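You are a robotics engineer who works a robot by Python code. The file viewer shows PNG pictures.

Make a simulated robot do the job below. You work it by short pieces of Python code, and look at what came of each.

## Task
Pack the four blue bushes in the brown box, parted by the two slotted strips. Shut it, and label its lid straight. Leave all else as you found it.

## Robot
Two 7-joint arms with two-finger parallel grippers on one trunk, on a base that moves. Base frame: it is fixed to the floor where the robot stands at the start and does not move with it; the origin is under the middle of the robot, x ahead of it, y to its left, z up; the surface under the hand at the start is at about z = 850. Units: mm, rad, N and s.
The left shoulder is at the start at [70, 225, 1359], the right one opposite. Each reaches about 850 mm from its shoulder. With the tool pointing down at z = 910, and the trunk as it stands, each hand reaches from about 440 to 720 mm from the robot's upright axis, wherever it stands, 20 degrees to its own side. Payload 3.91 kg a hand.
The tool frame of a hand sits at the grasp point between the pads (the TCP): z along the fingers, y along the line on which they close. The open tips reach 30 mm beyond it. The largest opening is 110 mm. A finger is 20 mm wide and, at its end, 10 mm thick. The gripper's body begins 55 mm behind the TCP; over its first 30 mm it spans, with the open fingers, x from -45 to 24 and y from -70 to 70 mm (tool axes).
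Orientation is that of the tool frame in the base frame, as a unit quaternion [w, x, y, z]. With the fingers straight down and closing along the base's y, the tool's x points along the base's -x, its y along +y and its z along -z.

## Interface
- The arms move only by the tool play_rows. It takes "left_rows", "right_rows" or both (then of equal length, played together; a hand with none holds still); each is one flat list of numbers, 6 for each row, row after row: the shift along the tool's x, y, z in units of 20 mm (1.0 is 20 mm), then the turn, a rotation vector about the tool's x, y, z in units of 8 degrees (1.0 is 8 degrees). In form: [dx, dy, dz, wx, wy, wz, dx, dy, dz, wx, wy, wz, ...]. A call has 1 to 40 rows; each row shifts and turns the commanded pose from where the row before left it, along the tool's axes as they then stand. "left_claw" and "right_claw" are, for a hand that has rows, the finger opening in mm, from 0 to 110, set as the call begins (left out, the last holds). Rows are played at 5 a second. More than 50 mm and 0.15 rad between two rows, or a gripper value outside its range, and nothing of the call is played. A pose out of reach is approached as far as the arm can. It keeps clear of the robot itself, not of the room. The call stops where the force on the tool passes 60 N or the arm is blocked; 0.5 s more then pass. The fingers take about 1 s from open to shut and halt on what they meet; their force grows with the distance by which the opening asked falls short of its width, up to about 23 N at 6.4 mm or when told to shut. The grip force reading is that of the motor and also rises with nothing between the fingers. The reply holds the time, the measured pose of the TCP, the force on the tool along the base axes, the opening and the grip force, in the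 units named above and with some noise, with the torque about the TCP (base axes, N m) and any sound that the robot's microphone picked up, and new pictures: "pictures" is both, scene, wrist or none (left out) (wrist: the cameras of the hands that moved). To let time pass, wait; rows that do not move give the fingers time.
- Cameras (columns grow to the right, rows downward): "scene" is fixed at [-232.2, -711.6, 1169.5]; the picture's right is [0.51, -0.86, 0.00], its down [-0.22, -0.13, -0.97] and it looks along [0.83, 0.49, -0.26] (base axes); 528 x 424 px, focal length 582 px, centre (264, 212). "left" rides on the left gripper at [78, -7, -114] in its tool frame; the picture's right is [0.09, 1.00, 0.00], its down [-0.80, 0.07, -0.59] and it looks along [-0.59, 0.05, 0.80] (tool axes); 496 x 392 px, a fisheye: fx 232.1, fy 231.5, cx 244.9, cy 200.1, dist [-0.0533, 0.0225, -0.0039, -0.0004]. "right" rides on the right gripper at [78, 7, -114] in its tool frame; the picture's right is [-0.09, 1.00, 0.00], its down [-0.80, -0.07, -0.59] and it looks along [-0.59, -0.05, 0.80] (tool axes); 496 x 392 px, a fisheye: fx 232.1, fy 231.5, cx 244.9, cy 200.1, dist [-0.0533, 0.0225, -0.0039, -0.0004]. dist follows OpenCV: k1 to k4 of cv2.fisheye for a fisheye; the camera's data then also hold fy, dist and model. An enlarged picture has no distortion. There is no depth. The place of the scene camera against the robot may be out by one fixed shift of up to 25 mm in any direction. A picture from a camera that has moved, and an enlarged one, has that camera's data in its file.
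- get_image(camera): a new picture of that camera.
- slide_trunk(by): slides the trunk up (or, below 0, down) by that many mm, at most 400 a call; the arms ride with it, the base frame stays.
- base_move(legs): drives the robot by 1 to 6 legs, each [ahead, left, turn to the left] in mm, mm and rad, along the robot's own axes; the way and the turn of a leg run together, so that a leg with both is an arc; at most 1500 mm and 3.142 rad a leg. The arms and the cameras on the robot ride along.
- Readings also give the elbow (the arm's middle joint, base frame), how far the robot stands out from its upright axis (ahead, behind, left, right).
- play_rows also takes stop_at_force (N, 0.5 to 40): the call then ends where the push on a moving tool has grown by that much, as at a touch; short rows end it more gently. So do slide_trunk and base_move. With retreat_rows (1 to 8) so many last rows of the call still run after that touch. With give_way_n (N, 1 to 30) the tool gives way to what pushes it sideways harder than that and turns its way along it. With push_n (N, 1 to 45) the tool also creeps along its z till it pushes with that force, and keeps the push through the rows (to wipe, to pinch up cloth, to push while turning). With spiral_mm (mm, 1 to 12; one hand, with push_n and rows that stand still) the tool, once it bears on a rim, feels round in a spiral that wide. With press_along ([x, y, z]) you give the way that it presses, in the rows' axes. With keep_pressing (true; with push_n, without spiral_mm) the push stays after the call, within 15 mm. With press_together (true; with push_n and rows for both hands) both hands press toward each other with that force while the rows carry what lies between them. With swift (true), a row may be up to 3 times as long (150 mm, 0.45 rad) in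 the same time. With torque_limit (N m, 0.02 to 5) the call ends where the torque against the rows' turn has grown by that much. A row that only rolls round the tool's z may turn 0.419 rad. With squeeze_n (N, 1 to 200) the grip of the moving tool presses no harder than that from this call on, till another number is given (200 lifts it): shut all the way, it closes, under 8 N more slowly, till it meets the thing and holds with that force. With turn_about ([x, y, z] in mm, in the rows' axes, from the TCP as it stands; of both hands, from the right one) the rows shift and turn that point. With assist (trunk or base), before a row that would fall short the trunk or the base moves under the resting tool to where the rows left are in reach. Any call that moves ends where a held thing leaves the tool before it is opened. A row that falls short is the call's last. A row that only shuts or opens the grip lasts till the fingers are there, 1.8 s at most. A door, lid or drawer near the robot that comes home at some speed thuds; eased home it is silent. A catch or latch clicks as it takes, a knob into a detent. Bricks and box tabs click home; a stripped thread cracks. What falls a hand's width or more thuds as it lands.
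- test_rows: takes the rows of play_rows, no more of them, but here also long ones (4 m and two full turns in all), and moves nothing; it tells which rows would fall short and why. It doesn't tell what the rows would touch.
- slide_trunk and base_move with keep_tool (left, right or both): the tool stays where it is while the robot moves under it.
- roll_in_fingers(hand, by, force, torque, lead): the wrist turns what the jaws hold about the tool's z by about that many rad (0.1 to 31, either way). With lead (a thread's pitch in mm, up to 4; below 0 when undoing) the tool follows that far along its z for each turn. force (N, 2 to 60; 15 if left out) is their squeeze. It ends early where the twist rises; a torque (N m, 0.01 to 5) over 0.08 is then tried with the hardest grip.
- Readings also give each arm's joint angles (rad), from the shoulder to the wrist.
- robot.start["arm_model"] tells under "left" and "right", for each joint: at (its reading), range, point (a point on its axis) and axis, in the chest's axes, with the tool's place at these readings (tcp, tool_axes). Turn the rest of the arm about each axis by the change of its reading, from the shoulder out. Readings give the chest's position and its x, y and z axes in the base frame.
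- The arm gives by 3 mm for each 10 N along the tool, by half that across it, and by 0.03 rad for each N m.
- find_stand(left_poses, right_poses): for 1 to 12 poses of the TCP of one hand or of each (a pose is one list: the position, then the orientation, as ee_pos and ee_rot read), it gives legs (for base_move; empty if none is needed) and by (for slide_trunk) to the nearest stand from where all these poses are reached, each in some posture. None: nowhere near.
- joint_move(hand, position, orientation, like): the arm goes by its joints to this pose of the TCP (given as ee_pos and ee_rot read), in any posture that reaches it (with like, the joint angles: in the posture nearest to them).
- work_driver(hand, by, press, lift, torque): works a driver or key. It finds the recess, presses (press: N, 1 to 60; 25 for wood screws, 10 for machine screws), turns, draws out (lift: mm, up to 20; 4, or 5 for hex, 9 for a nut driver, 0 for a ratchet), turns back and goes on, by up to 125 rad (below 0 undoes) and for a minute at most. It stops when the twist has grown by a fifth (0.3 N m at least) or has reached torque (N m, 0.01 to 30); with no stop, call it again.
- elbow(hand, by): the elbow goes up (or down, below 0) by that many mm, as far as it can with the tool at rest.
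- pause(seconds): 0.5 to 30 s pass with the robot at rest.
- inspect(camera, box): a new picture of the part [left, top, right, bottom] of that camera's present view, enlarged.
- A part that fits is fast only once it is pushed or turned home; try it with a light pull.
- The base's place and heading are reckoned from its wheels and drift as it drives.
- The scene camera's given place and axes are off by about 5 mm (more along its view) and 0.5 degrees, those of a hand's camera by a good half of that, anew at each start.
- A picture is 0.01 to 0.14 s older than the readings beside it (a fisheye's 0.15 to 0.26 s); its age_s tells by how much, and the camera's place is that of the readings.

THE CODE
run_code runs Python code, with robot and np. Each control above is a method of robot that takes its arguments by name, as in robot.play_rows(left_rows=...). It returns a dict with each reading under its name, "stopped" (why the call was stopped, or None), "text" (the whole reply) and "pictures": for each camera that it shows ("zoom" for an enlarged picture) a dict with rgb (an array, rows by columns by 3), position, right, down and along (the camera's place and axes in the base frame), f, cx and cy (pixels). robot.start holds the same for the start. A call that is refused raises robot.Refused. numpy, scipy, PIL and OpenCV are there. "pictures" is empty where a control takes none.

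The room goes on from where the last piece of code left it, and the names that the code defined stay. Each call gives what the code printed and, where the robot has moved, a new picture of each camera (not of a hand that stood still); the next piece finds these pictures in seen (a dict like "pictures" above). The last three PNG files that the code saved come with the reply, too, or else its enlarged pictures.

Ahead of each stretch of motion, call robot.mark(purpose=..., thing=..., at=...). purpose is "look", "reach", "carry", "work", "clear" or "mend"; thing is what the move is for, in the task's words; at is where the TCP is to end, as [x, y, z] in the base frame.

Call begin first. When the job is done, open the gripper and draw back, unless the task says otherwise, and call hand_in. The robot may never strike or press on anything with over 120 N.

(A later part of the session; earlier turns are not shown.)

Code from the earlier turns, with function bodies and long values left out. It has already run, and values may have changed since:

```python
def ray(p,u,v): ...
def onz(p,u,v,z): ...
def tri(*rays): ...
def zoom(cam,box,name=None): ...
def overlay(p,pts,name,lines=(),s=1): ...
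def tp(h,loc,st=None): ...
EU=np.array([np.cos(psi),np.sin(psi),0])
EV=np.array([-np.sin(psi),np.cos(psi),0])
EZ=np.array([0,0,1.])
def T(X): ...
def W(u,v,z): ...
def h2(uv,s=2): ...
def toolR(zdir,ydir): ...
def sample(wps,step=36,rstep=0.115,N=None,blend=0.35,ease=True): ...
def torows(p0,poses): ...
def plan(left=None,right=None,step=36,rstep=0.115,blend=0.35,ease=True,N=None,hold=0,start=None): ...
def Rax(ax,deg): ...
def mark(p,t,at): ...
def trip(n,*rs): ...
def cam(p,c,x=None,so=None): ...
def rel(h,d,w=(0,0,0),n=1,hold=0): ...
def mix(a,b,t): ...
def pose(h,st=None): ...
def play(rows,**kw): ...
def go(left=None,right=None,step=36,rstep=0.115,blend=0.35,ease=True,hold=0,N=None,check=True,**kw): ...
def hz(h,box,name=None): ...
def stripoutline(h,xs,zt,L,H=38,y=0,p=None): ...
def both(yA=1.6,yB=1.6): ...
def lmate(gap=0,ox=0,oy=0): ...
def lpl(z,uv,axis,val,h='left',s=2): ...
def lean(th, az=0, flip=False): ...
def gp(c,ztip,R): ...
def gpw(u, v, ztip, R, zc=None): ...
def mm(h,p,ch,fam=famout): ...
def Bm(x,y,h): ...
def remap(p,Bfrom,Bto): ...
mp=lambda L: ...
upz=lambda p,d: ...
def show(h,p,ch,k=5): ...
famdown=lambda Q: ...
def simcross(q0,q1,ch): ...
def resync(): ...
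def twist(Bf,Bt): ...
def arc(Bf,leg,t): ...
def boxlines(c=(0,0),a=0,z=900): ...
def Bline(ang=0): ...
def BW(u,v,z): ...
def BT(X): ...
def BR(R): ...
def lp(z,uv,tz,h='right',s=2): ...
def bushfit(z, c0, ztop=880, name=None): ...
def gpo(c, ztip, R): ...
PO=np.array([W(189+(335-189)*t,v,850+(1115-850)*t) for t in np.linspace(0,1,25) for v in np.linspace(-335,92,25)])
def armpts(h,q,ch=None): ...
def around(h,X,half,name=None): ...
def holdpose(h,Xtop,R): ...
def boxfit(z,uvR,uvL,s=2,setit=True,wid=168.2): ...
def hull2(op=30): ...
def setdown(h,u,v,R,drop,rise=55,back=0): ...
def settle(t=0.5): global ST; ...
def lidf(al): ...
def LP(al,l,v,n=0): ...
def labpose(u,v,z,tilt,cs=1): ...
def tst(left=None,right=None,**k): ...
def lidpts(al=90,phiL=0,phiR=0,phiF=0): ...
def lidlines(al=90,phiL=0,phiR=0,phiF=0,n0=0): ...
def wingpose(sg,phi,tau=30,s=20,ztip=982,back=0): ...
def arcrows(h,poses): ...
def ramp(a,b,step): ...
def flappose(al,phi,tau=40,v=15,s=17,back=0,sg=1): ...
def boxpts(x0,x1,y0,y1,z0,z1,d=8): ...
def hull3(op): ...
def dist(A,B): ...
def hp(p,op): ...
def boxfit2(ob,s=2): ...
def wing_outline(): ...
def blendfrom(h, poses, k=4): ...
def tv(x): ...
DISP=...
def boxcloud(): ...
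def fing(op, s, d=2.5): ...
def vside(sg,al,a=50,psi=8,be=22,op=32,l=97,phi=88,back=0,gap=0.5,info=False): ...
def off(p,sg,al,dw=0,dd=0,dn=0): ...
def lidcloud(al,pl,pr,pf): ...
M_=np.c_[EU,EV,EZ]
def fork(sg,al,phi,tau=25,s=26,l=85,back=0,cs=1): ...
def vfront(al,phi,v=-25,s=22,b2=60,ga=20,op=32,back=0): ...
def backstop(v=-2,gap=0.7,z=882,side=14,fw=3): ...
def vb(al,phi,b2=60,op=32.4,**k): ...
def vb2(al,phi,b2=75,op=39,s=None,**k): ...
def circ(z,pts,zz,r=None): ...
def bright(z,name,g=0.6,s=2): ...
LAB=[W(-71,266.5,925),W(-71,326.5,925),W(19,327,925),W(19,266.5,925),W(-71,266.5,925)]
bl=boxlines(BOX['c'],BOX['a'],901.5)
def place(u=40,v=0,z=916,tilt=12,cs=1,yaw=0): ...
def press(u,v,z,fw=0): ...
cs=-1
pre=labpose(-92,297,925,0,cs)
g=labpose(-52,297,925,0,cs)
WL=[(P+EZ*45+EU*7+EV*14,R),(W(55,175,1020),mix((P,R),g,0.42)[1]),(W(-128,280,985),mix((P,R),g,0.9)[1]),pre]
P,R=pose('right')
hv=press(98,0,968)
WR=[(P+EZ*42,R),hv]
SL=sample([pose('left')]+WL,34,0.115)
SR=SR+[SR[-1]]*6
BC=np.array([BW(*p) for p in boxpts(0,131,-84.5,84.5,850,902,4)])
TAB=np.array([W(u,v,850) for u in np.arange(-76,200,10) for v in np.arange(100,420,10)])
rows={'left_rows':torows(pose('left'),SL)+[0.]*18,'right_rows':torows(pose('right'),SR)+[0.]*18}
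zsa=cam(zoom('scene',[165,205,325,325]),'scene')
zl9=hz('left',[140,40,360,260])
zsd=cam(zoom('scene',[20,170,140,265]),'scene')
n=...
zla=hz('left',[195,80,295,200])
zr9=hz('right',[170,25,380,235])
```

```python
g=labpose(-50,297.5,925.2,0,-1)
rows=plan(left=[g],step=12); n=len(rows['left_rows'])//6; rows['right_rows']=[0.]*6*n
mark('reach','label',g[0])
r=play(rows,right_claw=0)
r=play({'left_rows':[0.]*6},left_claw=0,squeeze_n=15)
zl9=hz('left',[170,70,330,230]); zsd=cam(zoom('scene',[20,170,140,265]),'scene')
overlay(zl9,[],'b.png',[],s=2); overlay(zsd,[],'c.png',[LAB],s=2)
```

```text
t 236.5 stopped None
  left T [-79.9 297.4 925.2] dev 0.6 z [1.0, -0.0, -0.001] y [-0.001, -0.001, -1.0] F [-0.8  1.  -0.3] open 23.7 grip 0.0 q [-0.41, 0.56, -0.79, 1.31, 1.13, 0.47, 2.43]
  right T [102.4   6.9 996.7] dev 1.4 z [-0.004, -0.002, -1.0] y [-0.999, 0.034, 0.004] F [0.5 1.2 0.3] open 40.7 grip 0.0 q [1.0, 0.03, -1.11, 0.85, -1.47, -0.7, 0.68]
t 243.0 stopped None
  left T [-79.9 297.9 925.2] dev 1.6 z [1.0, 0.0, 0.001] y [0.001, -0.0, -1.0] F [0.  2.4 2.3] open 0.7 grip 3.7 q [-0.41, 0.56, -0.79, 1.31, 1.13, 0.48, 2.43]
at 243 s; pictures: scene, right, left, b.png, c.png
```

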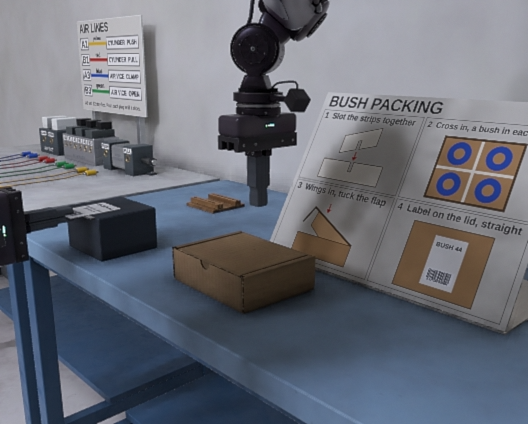

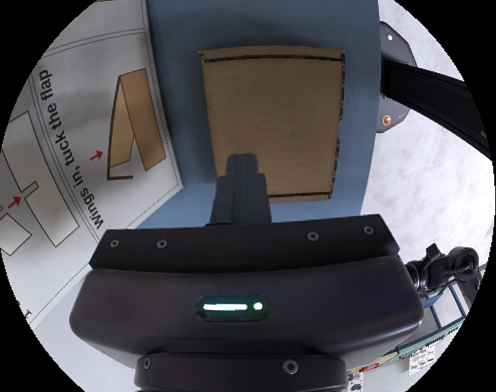

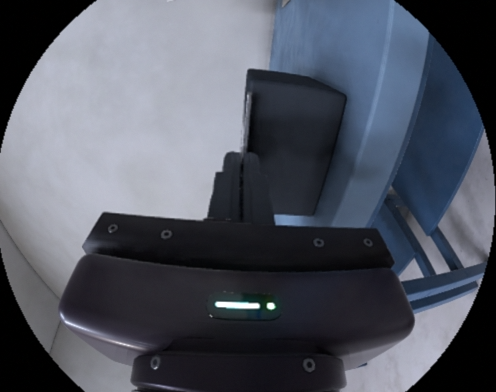

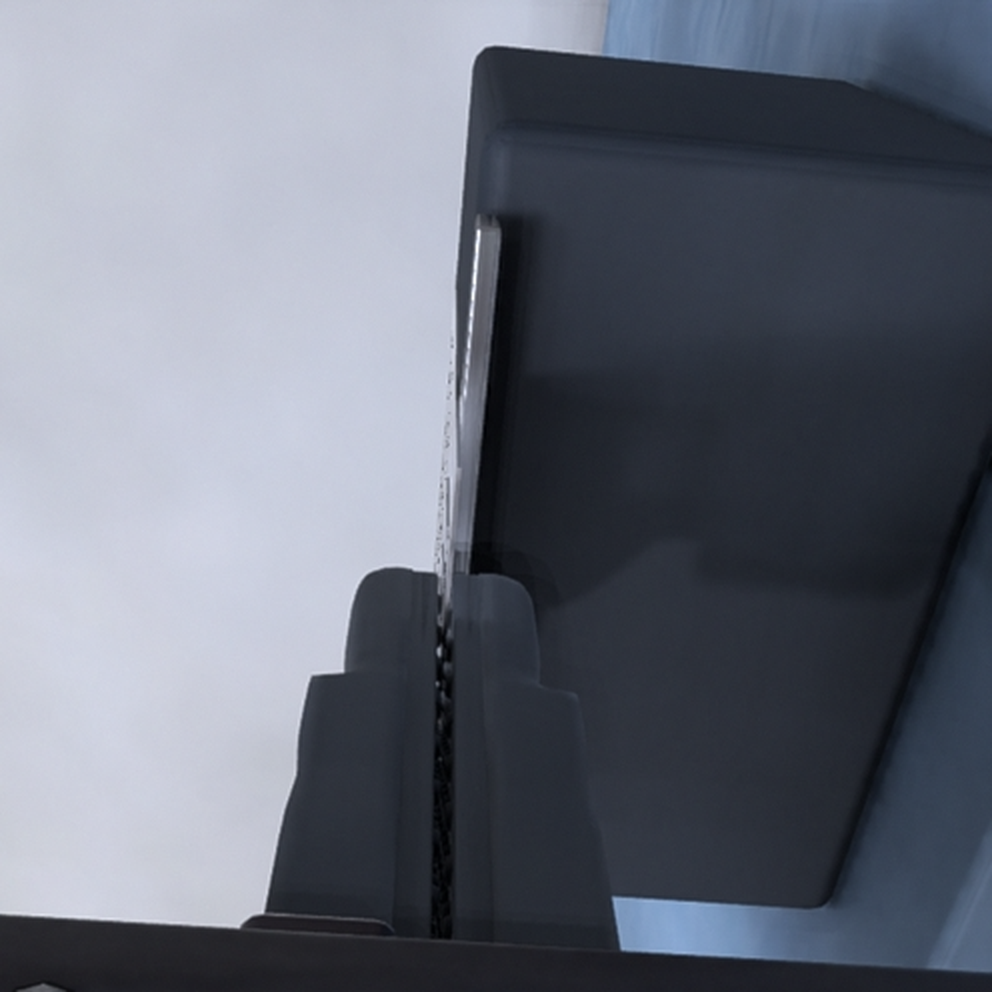

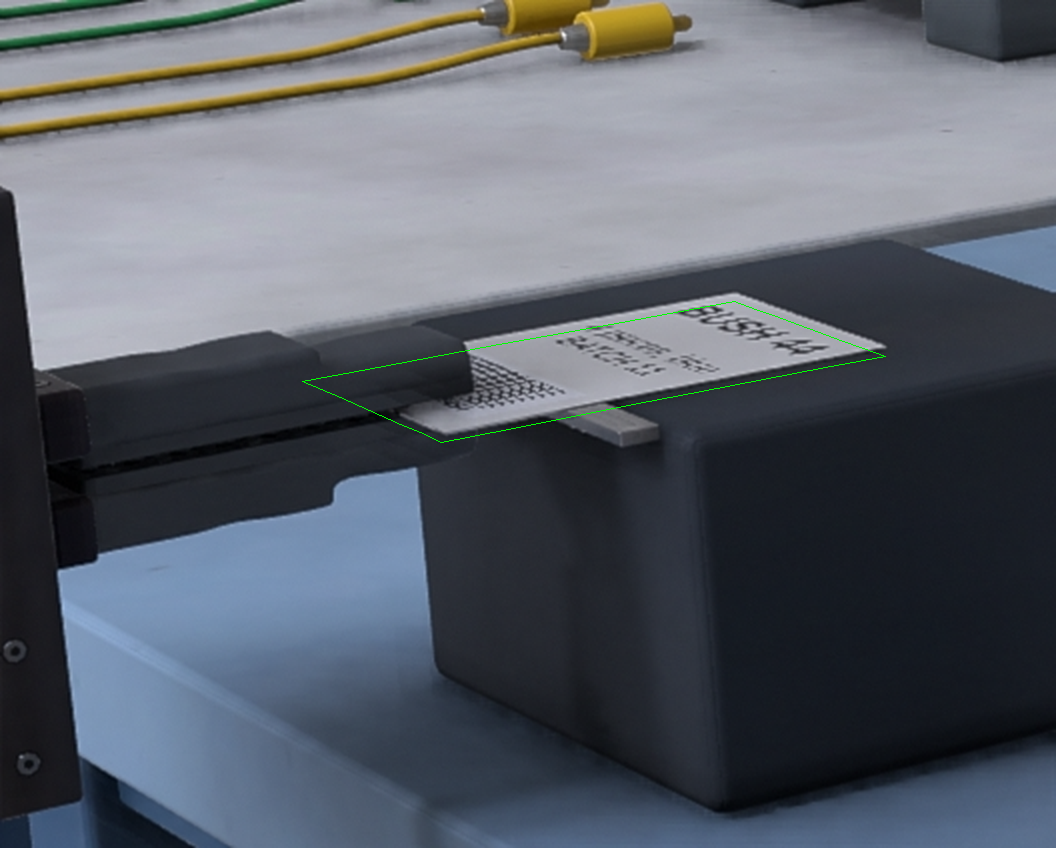

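```python
mark('carry','label',labpose(-78,290,950,0,-1)[0])
rows=plan(left=[labpose(-62,297.5,930,0,-1),labpose(-78,292,950,0,-1)],step=5,hold=2); rows['left_rows']=[0.]*12+rows['left_rows']
r=play(rows,left_claw=0,squeeze_n=200,stop_at_force=12)
zl9=hz('left',[170,50,350,230]); zsd=cam(zoom('scene',[10,160,140,265]),'scene')
overlay(zl9,[],'b.png',[],s=2); overlay(zsd,[],'c.png',[],s=2)
```

```text
t 246.0 stopped None
  left T [-107.9  292.1  949.7] dev 1.3 z [1.0, 0.0, -0.0] y [-0.0, 0.0, -1.0] F [ 0.4 -0.6 -0.1] open 0.7 grip 3.9 q [-0.51, 0.62, -0.8, 1.45, 1.18, 0.45, 2.38]
at 246 s; pictures: scene, left, b.png, c.png
```

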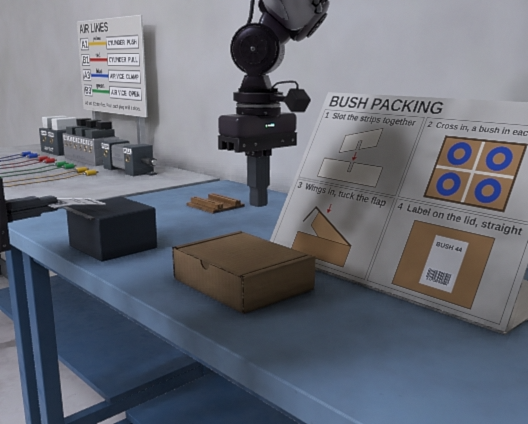

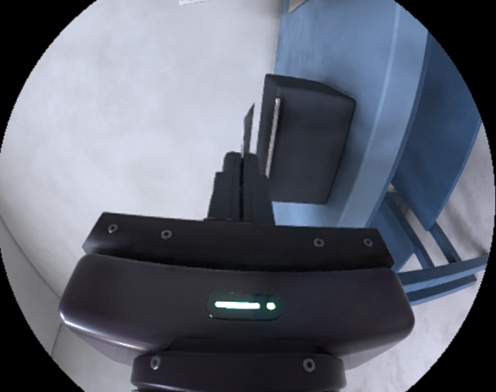

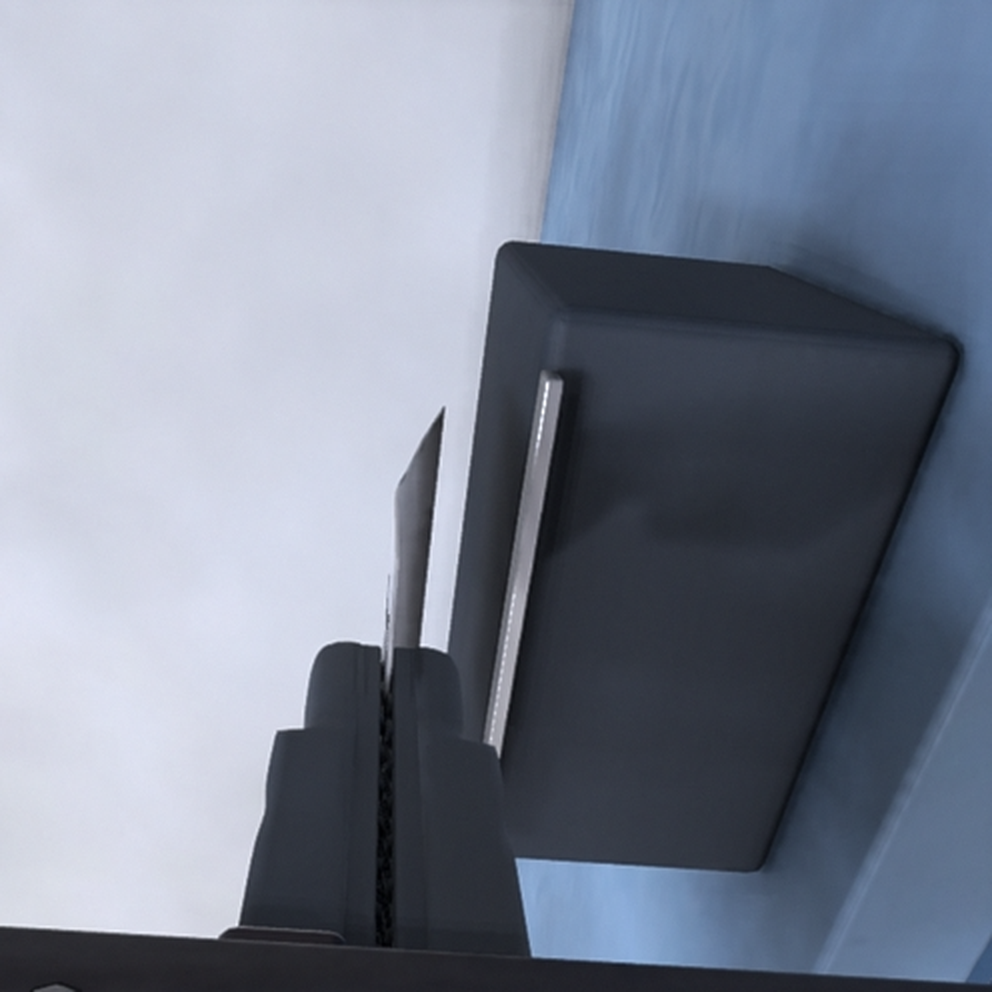

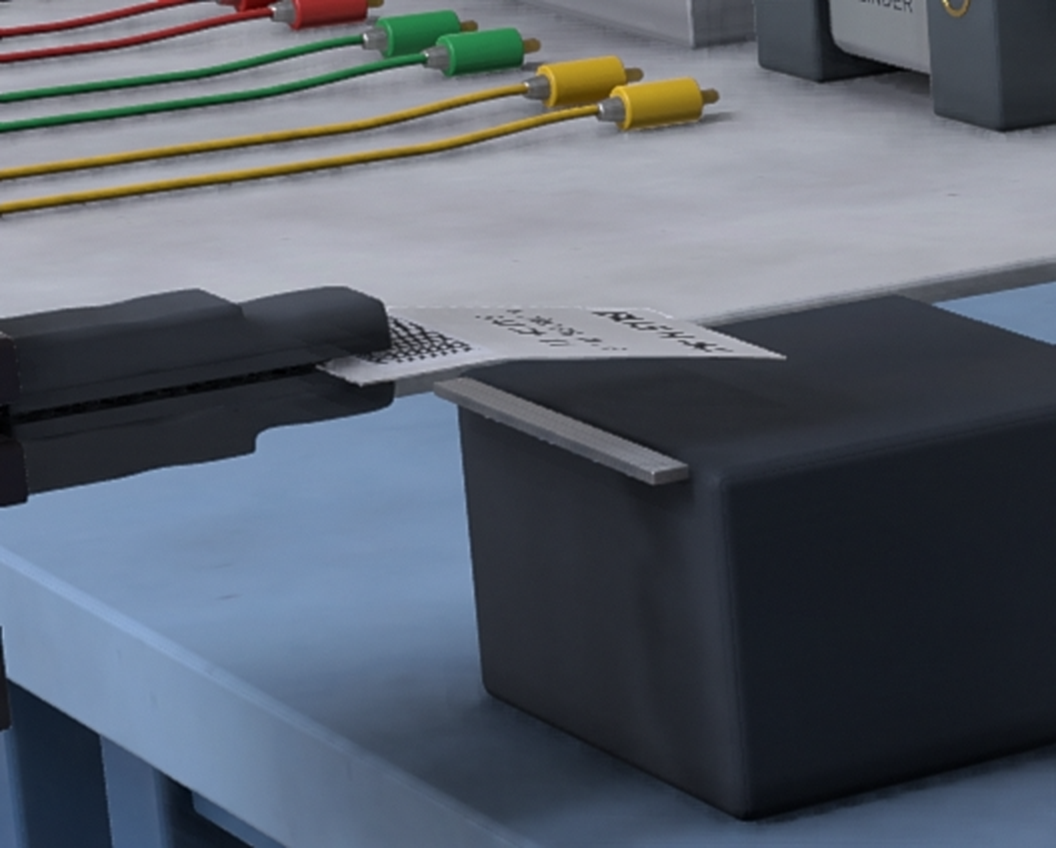

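```python
hv=place(36.5,0,936,6,-1)
wp=[(labpose(-50,215,958,2,-1)[0],mix(pose('left'),hv,0.3)[1]),(place(30,70,950,5,-1)[0],mix(pose('left'),hv,0.85)[1]),hv]
S_=sample([pose('left')]+wp,26,0.115); HR=hp(pose('right'),0)
def labcloud(p): return p[0]+np.array([[x,max(0,z-44)*0.22,z] for x in np.linspace(-32,32,7) for z in np.linspace(14,104,10)])@p[1].T
for nm,X in(('box',BC),('disp',DISP[:-48]),('right',HR),('table',TAB)): print(nm,[int(dist(hp(a,1),X)) for a in S_],[int(dist(labcloud(a),X)) for a in S_])
ok=min(dist(np.vstack([hp(a,1),labcloud(a)]),np.vstack([BC,DISP[:-48],HR])) for a in S_)>7
if ok:
    mark('carry','label',hv[0])
    r=go(left=wp,step=26,hold=4)
    zr9=hz('right',[170,25,380,235]); zl9=hz('left',[170,50,350,230]); zsa=cam(zoom('scene',[165,195,305,305]),'scene')
    TG=[BW(u,v,902) for u,v in((21,-30),(21,30),(111,30),(111,-30),(21,-30))]
    overlay(zr9,[],'a.png',bl+[TG],s=2); overlay(zl9,[],'b.png',[],s=2); overlay(zsa,[],'c.png',[TG],s=2)
```

```text
box [201, 184, 162, 140, 118, 96, 75, 56, 43, 38, 33, 30, 26, 22, 21] [161, 145, 124, 104, 85, 67, 50, 37, 32, 29, 27, 23, 18, 14, 13]
disp [29, 25, 21, 19, 31, 48, 66, 69, 77, 92, 111, 132, 155, 172, 180] [10, 11, 13, 14, 14, 27, 46, 66, 86, 106, 127, 149, 172, 188, 196]
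right [279, 263, 240, 217, 195, 174, 155, 136, 120, 102, 79, 62, 54, 53, 53] [247, 232, 211, 189, 166, 143, 120, 99, 78, 60, 43, 34, 37, 40, 42]
table [89, 86, 81, 74, 66, 58, 50, 44, 40, 40, 38, 39, 50, 62, 69] [87, 88, 90, 91, 90, 89, 87, 86, 84, 81, 79, 76, 79, 85, 89]
t 250.5 stopped None
  left T [ 11.2  10.2 939.1] dev 0.2 z [0.994, -0.035, -0.104] y [-0.104, 0.003, -0.995] F [-0.1  0.2 -0.1] open 0.7 grip 3.8 q [-0.12, 0.01, -0.98, 1.15, 1.0, 0.26, 1.92]
at 251 s; pictures: scene, left, a.png, b.png, c.png
```

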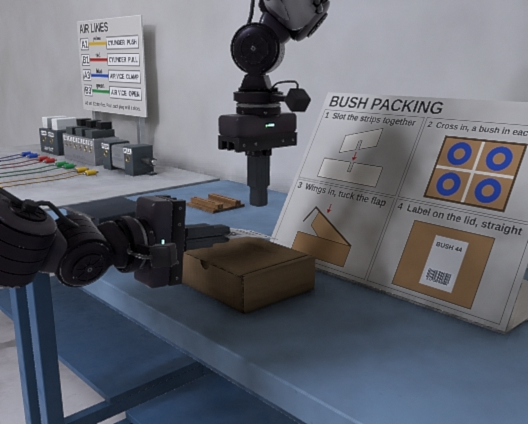

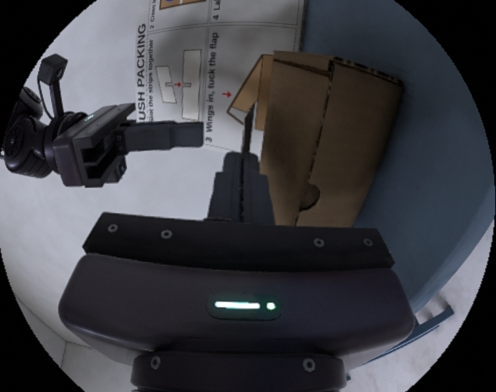

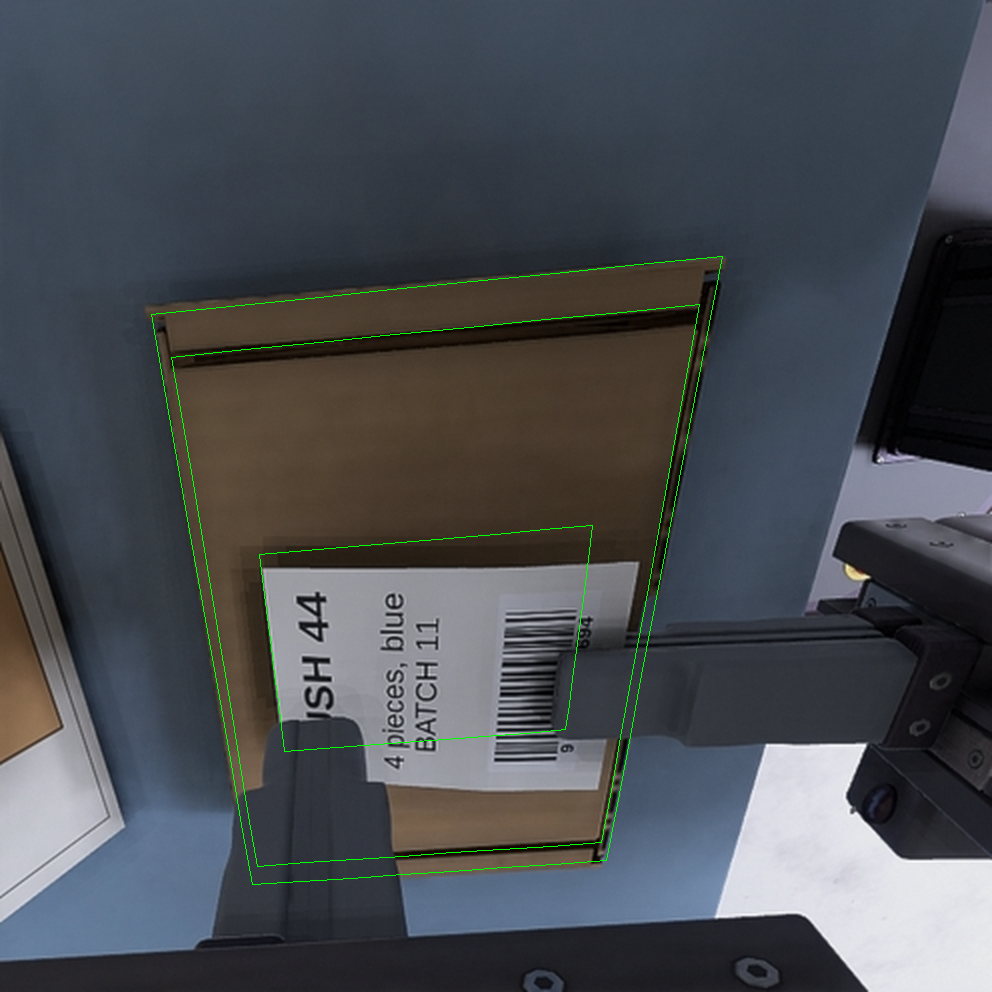

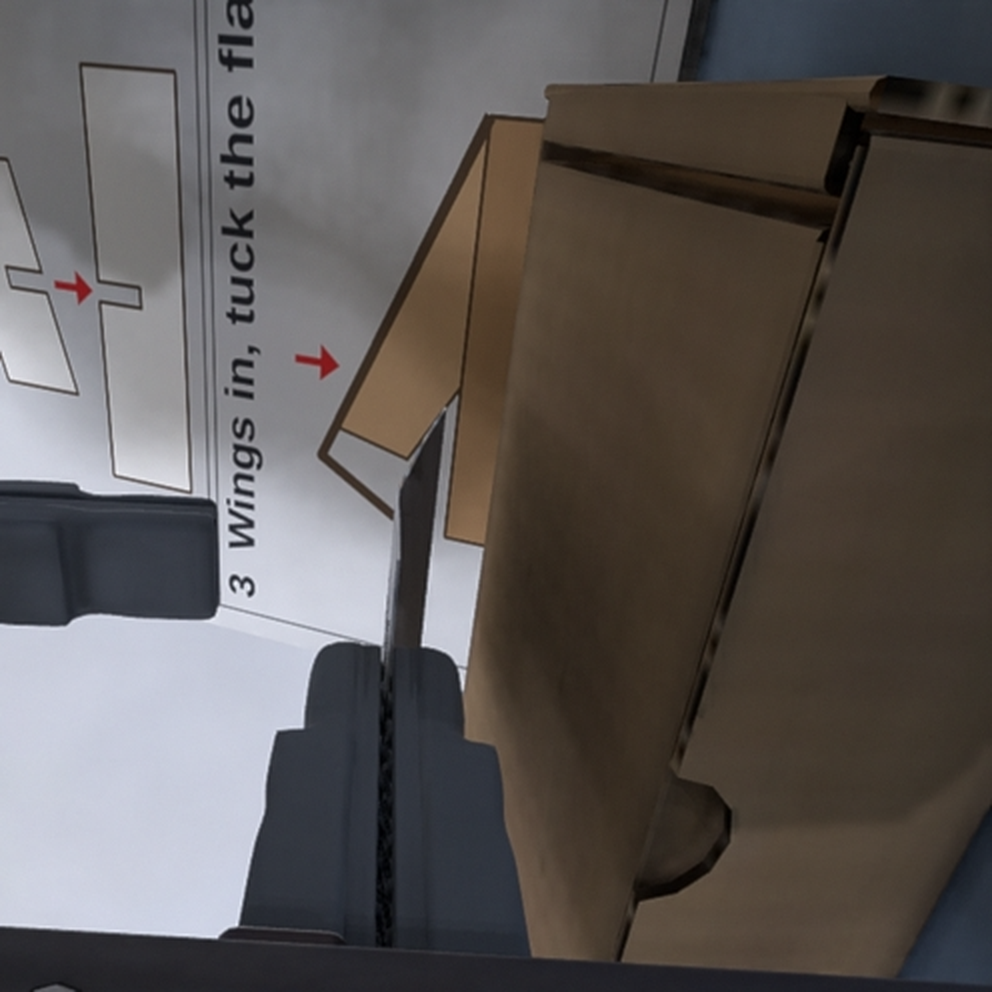

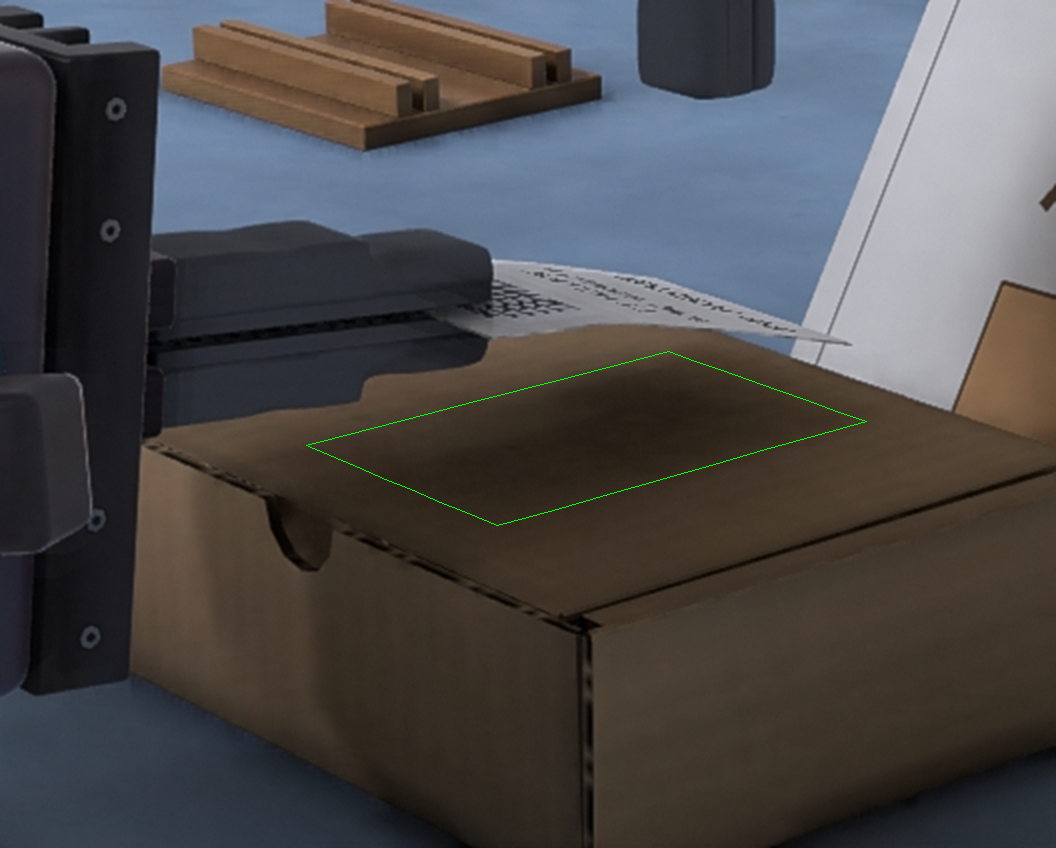

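```python
from scipy.ndimage import map_coordinates, gaussian_filter
def edge(z,a,b,sign=0,w=5,n=30):
    G=gaussian_filter(z['rgb'].astype(float).mean(2),0.7); a=h2(a); b=h2(b); t=(b-a)/np.linalg.norm(b-a); nn=np.array([-t[1],t[0]]); out=[]
    ss=np.arange(-w,w+.01,0.25)
    for x in np.linspace(0,1,n):
        p=a+(b-a)*x; q=p[None]+ss[:,None]*nn; g=np.gradient(map_coordinates(G,[q[:,1],q[:,0]],order=3)); g=np.abs(g) if sign==0 else g*sign
        k=g.argmax(); m=(g>0.5*g[k])&(abs(ss-ss[k])<2); out.append(p+nn*np.average(ss[m],weights=g[m]))
    return np.array(out)
def eline(z,a,b,zz,name,**k):
    X=np.array([BT(onz(z,*p,zz)) for p in edge(z,a,b,**k)]); alongv=np.ptp(X[:,1])>np.ptp(X[:,0]); i,j=(1,0) if alongv else (0,1)
    keep=np.ones(len(X),bool)
    for _ in range(3):
        c=np.polyfit(X[keep,i],X[keep,j],1); e=X[:,j]-np.polyval(c,X[:,i]); keep=np.abs(e)<=max(0.1,2*e[keep].std())
    print('%-12s yaw %+.2f  at %s=%.1f  (%.0f..%.0f) sd %.2f'%(name,np.degrees(np.arctan(c[0]))*(-1 if alongv else 1),'uv'[j],np.polyval(c,0 if alongv else 66),X[0,i],X[-1,i],e[keep].std()))
eline(zr9,(639,566),(628,628),937.6,'lab near R'); eline(zr9,(607,745),(599,786),937.6,'lab near L'); eline(zr9,(264,574),(280,712),917,'lab far')
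print([BT(onz(zr9,*h2(p),z)).round(1) for p,z in(((640,561),937.6),((598,790),937.6),((263,568),917))])
eline(zr9,(152,330),(232,790),902,'box back'); eline(zr9,(170,302),(700,259),902,'box right'); eline(zr9,(400,877),(590,866),902,'box left'); eline(zr9,(722,290),(668,570),901,'box front')
eline(zr9,(200,365),(680,326),902,'lid right',w=2.5); eline(zr9,(400,852),(590,841),902,'lid left',w=2.5)
for n,a,b in(('BR',(263,568),(851,344)),): X,e=tri(ray(zr9,*h2(a)),ray(zl9,*h2((444,408)))); print(BT(X).round(1),e)
X,e=tri(ray(zr9,*h2((640,561))),ray(zl9,*h2((396,520)))); print(BT(X).round(1),e)
print('tips',BT(tp('left',[0,0,30])).round(1),'seen',[BT(onz(zr9,*h2(p),947)).round(1) for p in((562,652),(553,730))])
```

```text
lab near R   yaw -0.67  at u=21.7  (-29..-14) sd 0.02
lab near L   yaw -15.24  at u=14.8  (18..30) sd 0.80
lab far      yaw -0.66  at u=109.9  (-29..10) sd 0.03
[array([ 21.2, -29.6, 937.6]), array([ 21.9,  31. , 937.6]), array([109.2, -30.1, 917. ])]
box back     yaw -0.69  at u=129.4  (-81..43) sd 0.13
box right    yaw -0.76  at v=-84.6  (124..5) sd 0.05
box left     yaw -0.50  at v=85.2  (74..6) sd 0.10
box front    yaw -0.61  at u=-0.3  (-78..-17) sd 0.06
lid right    yaw -0.77  at v=-72.4  (120..7) sd 0.03
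lid left     yaw -0.70  at v=72.8  (74..7) sd 0.07
[109.  -30.5 919. ] [0.2, 0.2]
[ 22.7 -32.4 939. ] [2.4, 2.4]
tips [ 36.5   0.1 936. ] seen [array([ 39.5, -13.2, 947. ]), array([ 39.4,   6.7, 947. ])]
at 251 s; pictures: none, as the robot has not moved
```

```python
g=place(39.2,0,920,8,-1); pr=press(111.5,0,913)
print(dist(hp(g,14),BC).round(1),dist(hp(g,1),hp(pr,0)).round(1))
mark('carry','label',g[0])
r=go(left=[place(39,0,926,7.5,-1),g],right=[press(110,0,940),pr],step=12,hold=3)
zr9=hz('right',[150,25,400,235]); zl9=hz('left',[170,50,350,230]); zsa=cam(zoom('scene',[165,195,305,305]),'scene')
overlay(zr9,[],'a.png',bl+[TG],s=2); overlay(zl9,[],'b.png',[],s=2); overlay(zsa,[],'c.png',[TG],s=2)
```

```text
0.7 56.5
t 253.4 stopped None
  left T [ 14.4  10.2 924.1] dev 1.2 z [0.99, -0.033, -0.138] y [-0.137, 0.005, -0.99] F [ 0.2  0.2 -0.6] open 0.7 grip 4.1 q [-0.11, -0.01, -0.96, 1.1, 0.98, 0.25, 1.94]
  right T [116.1   6.5 942.9] dev 0.4 z [-0.002, -0.001, -1.0] y [-0.999, 0.034, 0.002] F [-0.1  0.5 -0.2] open 0.2 grip 14.4 q [0.99, -0.06, -1.17, 0.6, -1.26, -0.65, 0.46]
at 253 s; pictures: scene, right, left, a.png, b.png, c.png
```

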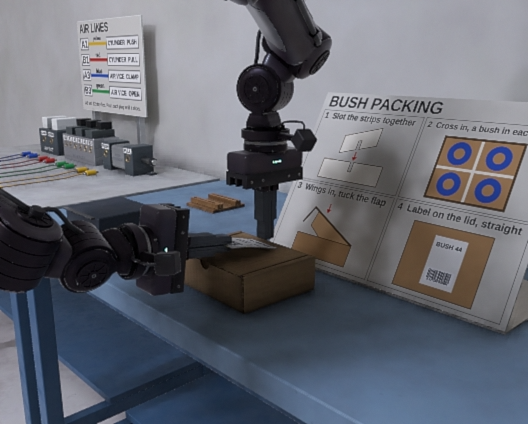

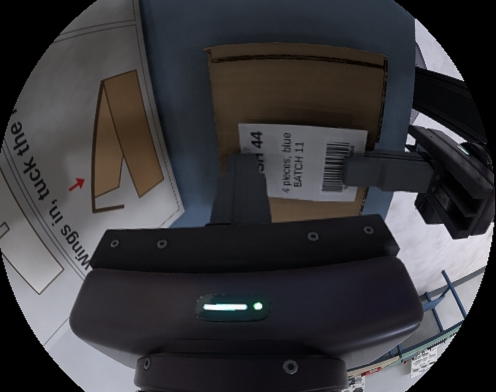

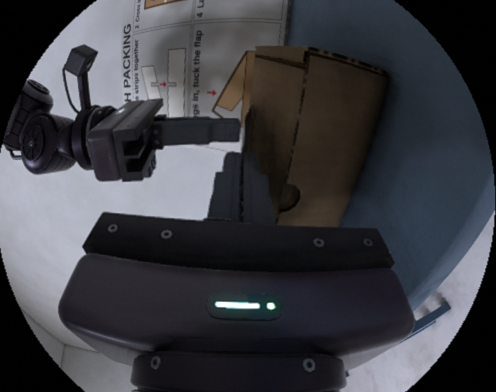

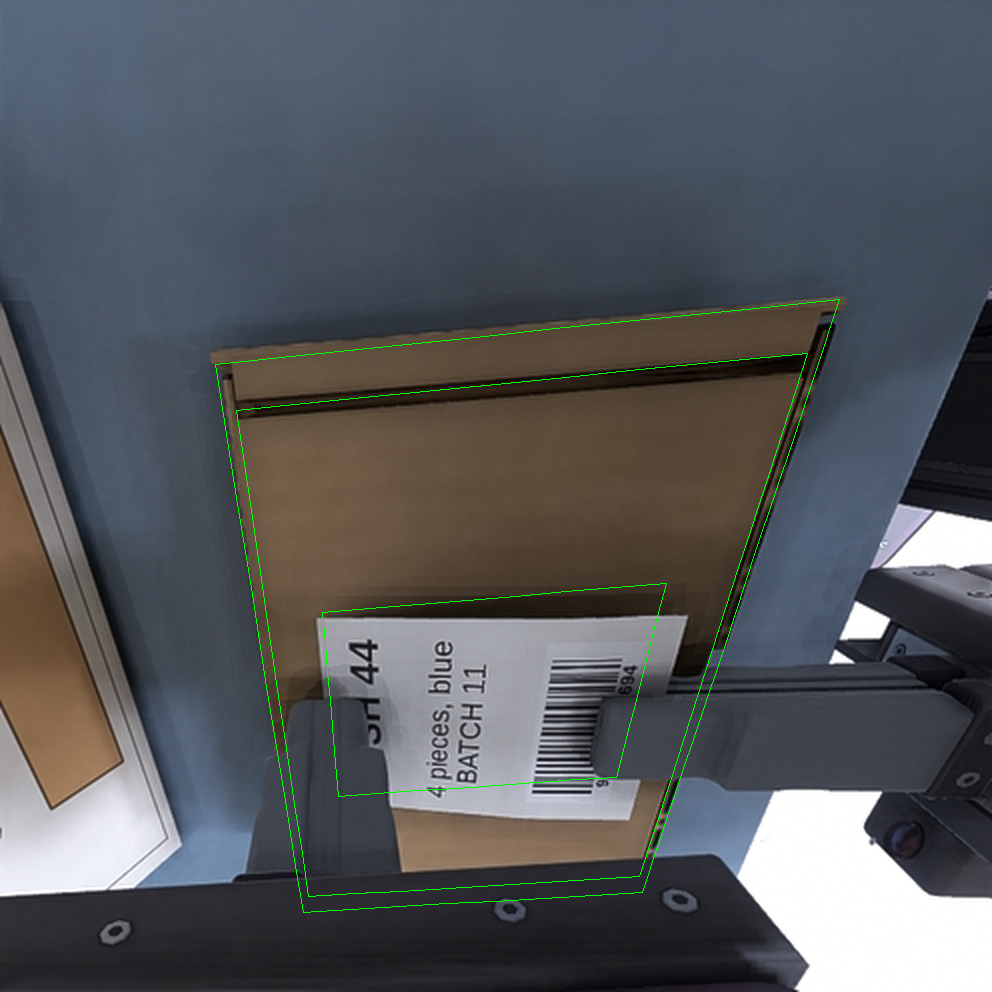

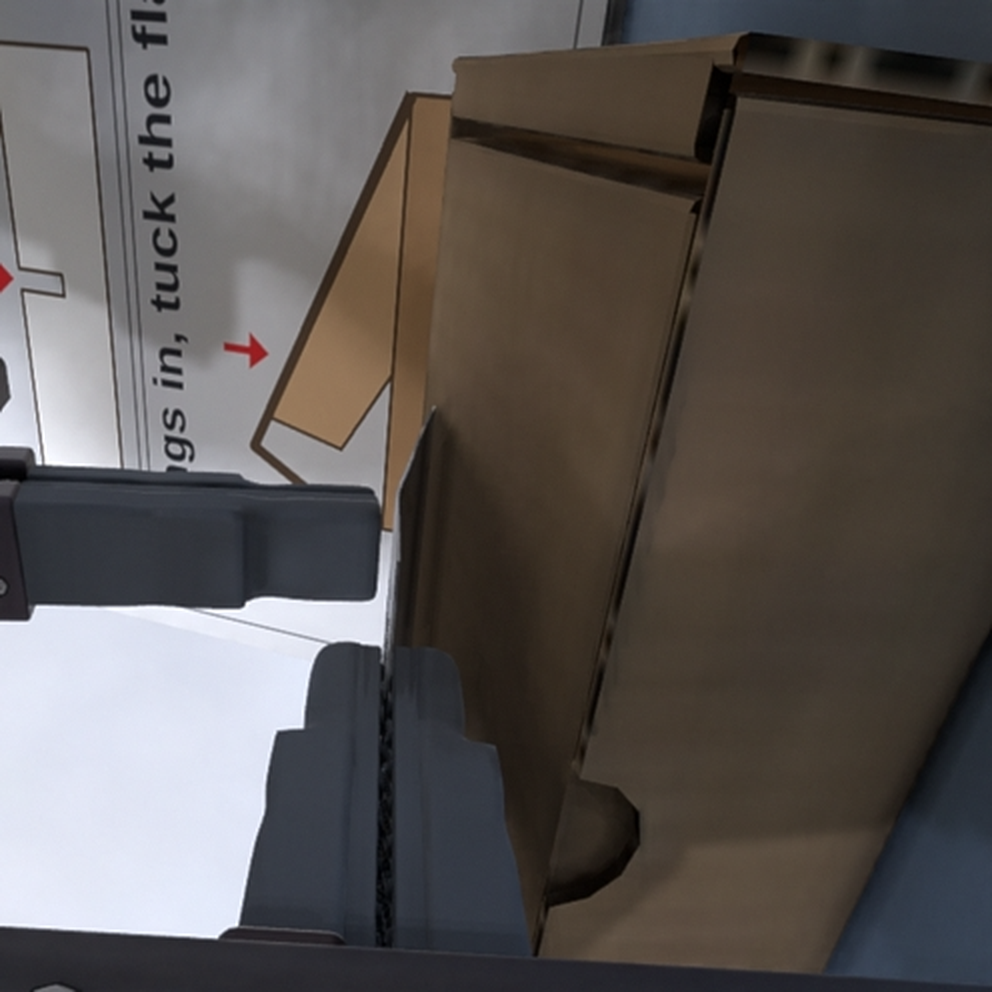

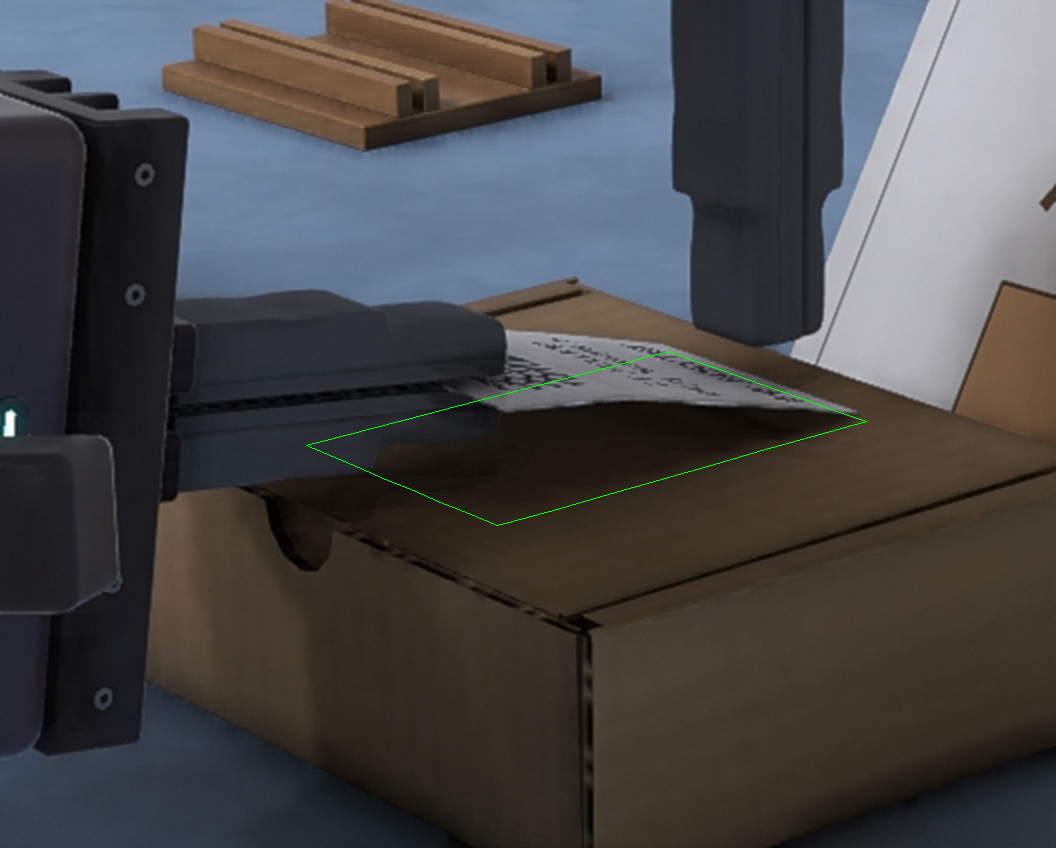

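```python
print(robot.test_rows(right_rows=rel('right',[0,0,16]))['text'])
mark('work','label',press(111.5,0,903)[0])
r=play({'right_rows':rel('right',[0,0,5],n=1)})
r=play({'right_rows':[0.]*6*5},push_n=4,keep_pressing=True)
resync()
for h in('left','right'): print(h,(np.array(r.get(h+'_mean force',r[h+'_ft_force']))@M_).round(1),BT(tp(h,[0,0,30])).round(1))
zr9=hz('right',[150,25,400,235]); zl9=hz('left',[170,50,350,230]); zsa=cam(zoom('scene',[185,205,305,295]),'scene')
overlay(zr9,[],'a.png',bl+[TG],s=2); overlay(zl9,[],'b.png',[],s=2); overlay(zsa,[],'c.png',[TG],s=2)
```

```text
every row is in reach
t 254.1 stopped None
  right T [116.3   6.2 937.6] dev 1.8 z [-0.004, -0.002, -1.0] y [-0.999, 0.034, 0.004] F [ 0.6 -0.9 -0.2] open 0.2 grip 14.2 q [0.99, -0.06, -1.18, 0.58, -1.24, -0.65, 0.44]
t 255.2 stopped None
  right T [115.3   6.9 933.1] dev 4.6 z [-0.008, -0.003, -1.0] y [-0.999, 0.031, 0.008] F [-1.1 -0.6  4. ] open 0.2 grip 14.4 q [0.98, -0.08, -1.18, 0.56, -1.23, -0.64, 0.43]
left [ 0.8 -0.3 -0.4] [ 41.    1.  919.9]
right [-0.5 -0.   1.1] [110.5   0.3 903.1]
at 255 s; pictures: scene, right, a.png, b.png, c.png
```

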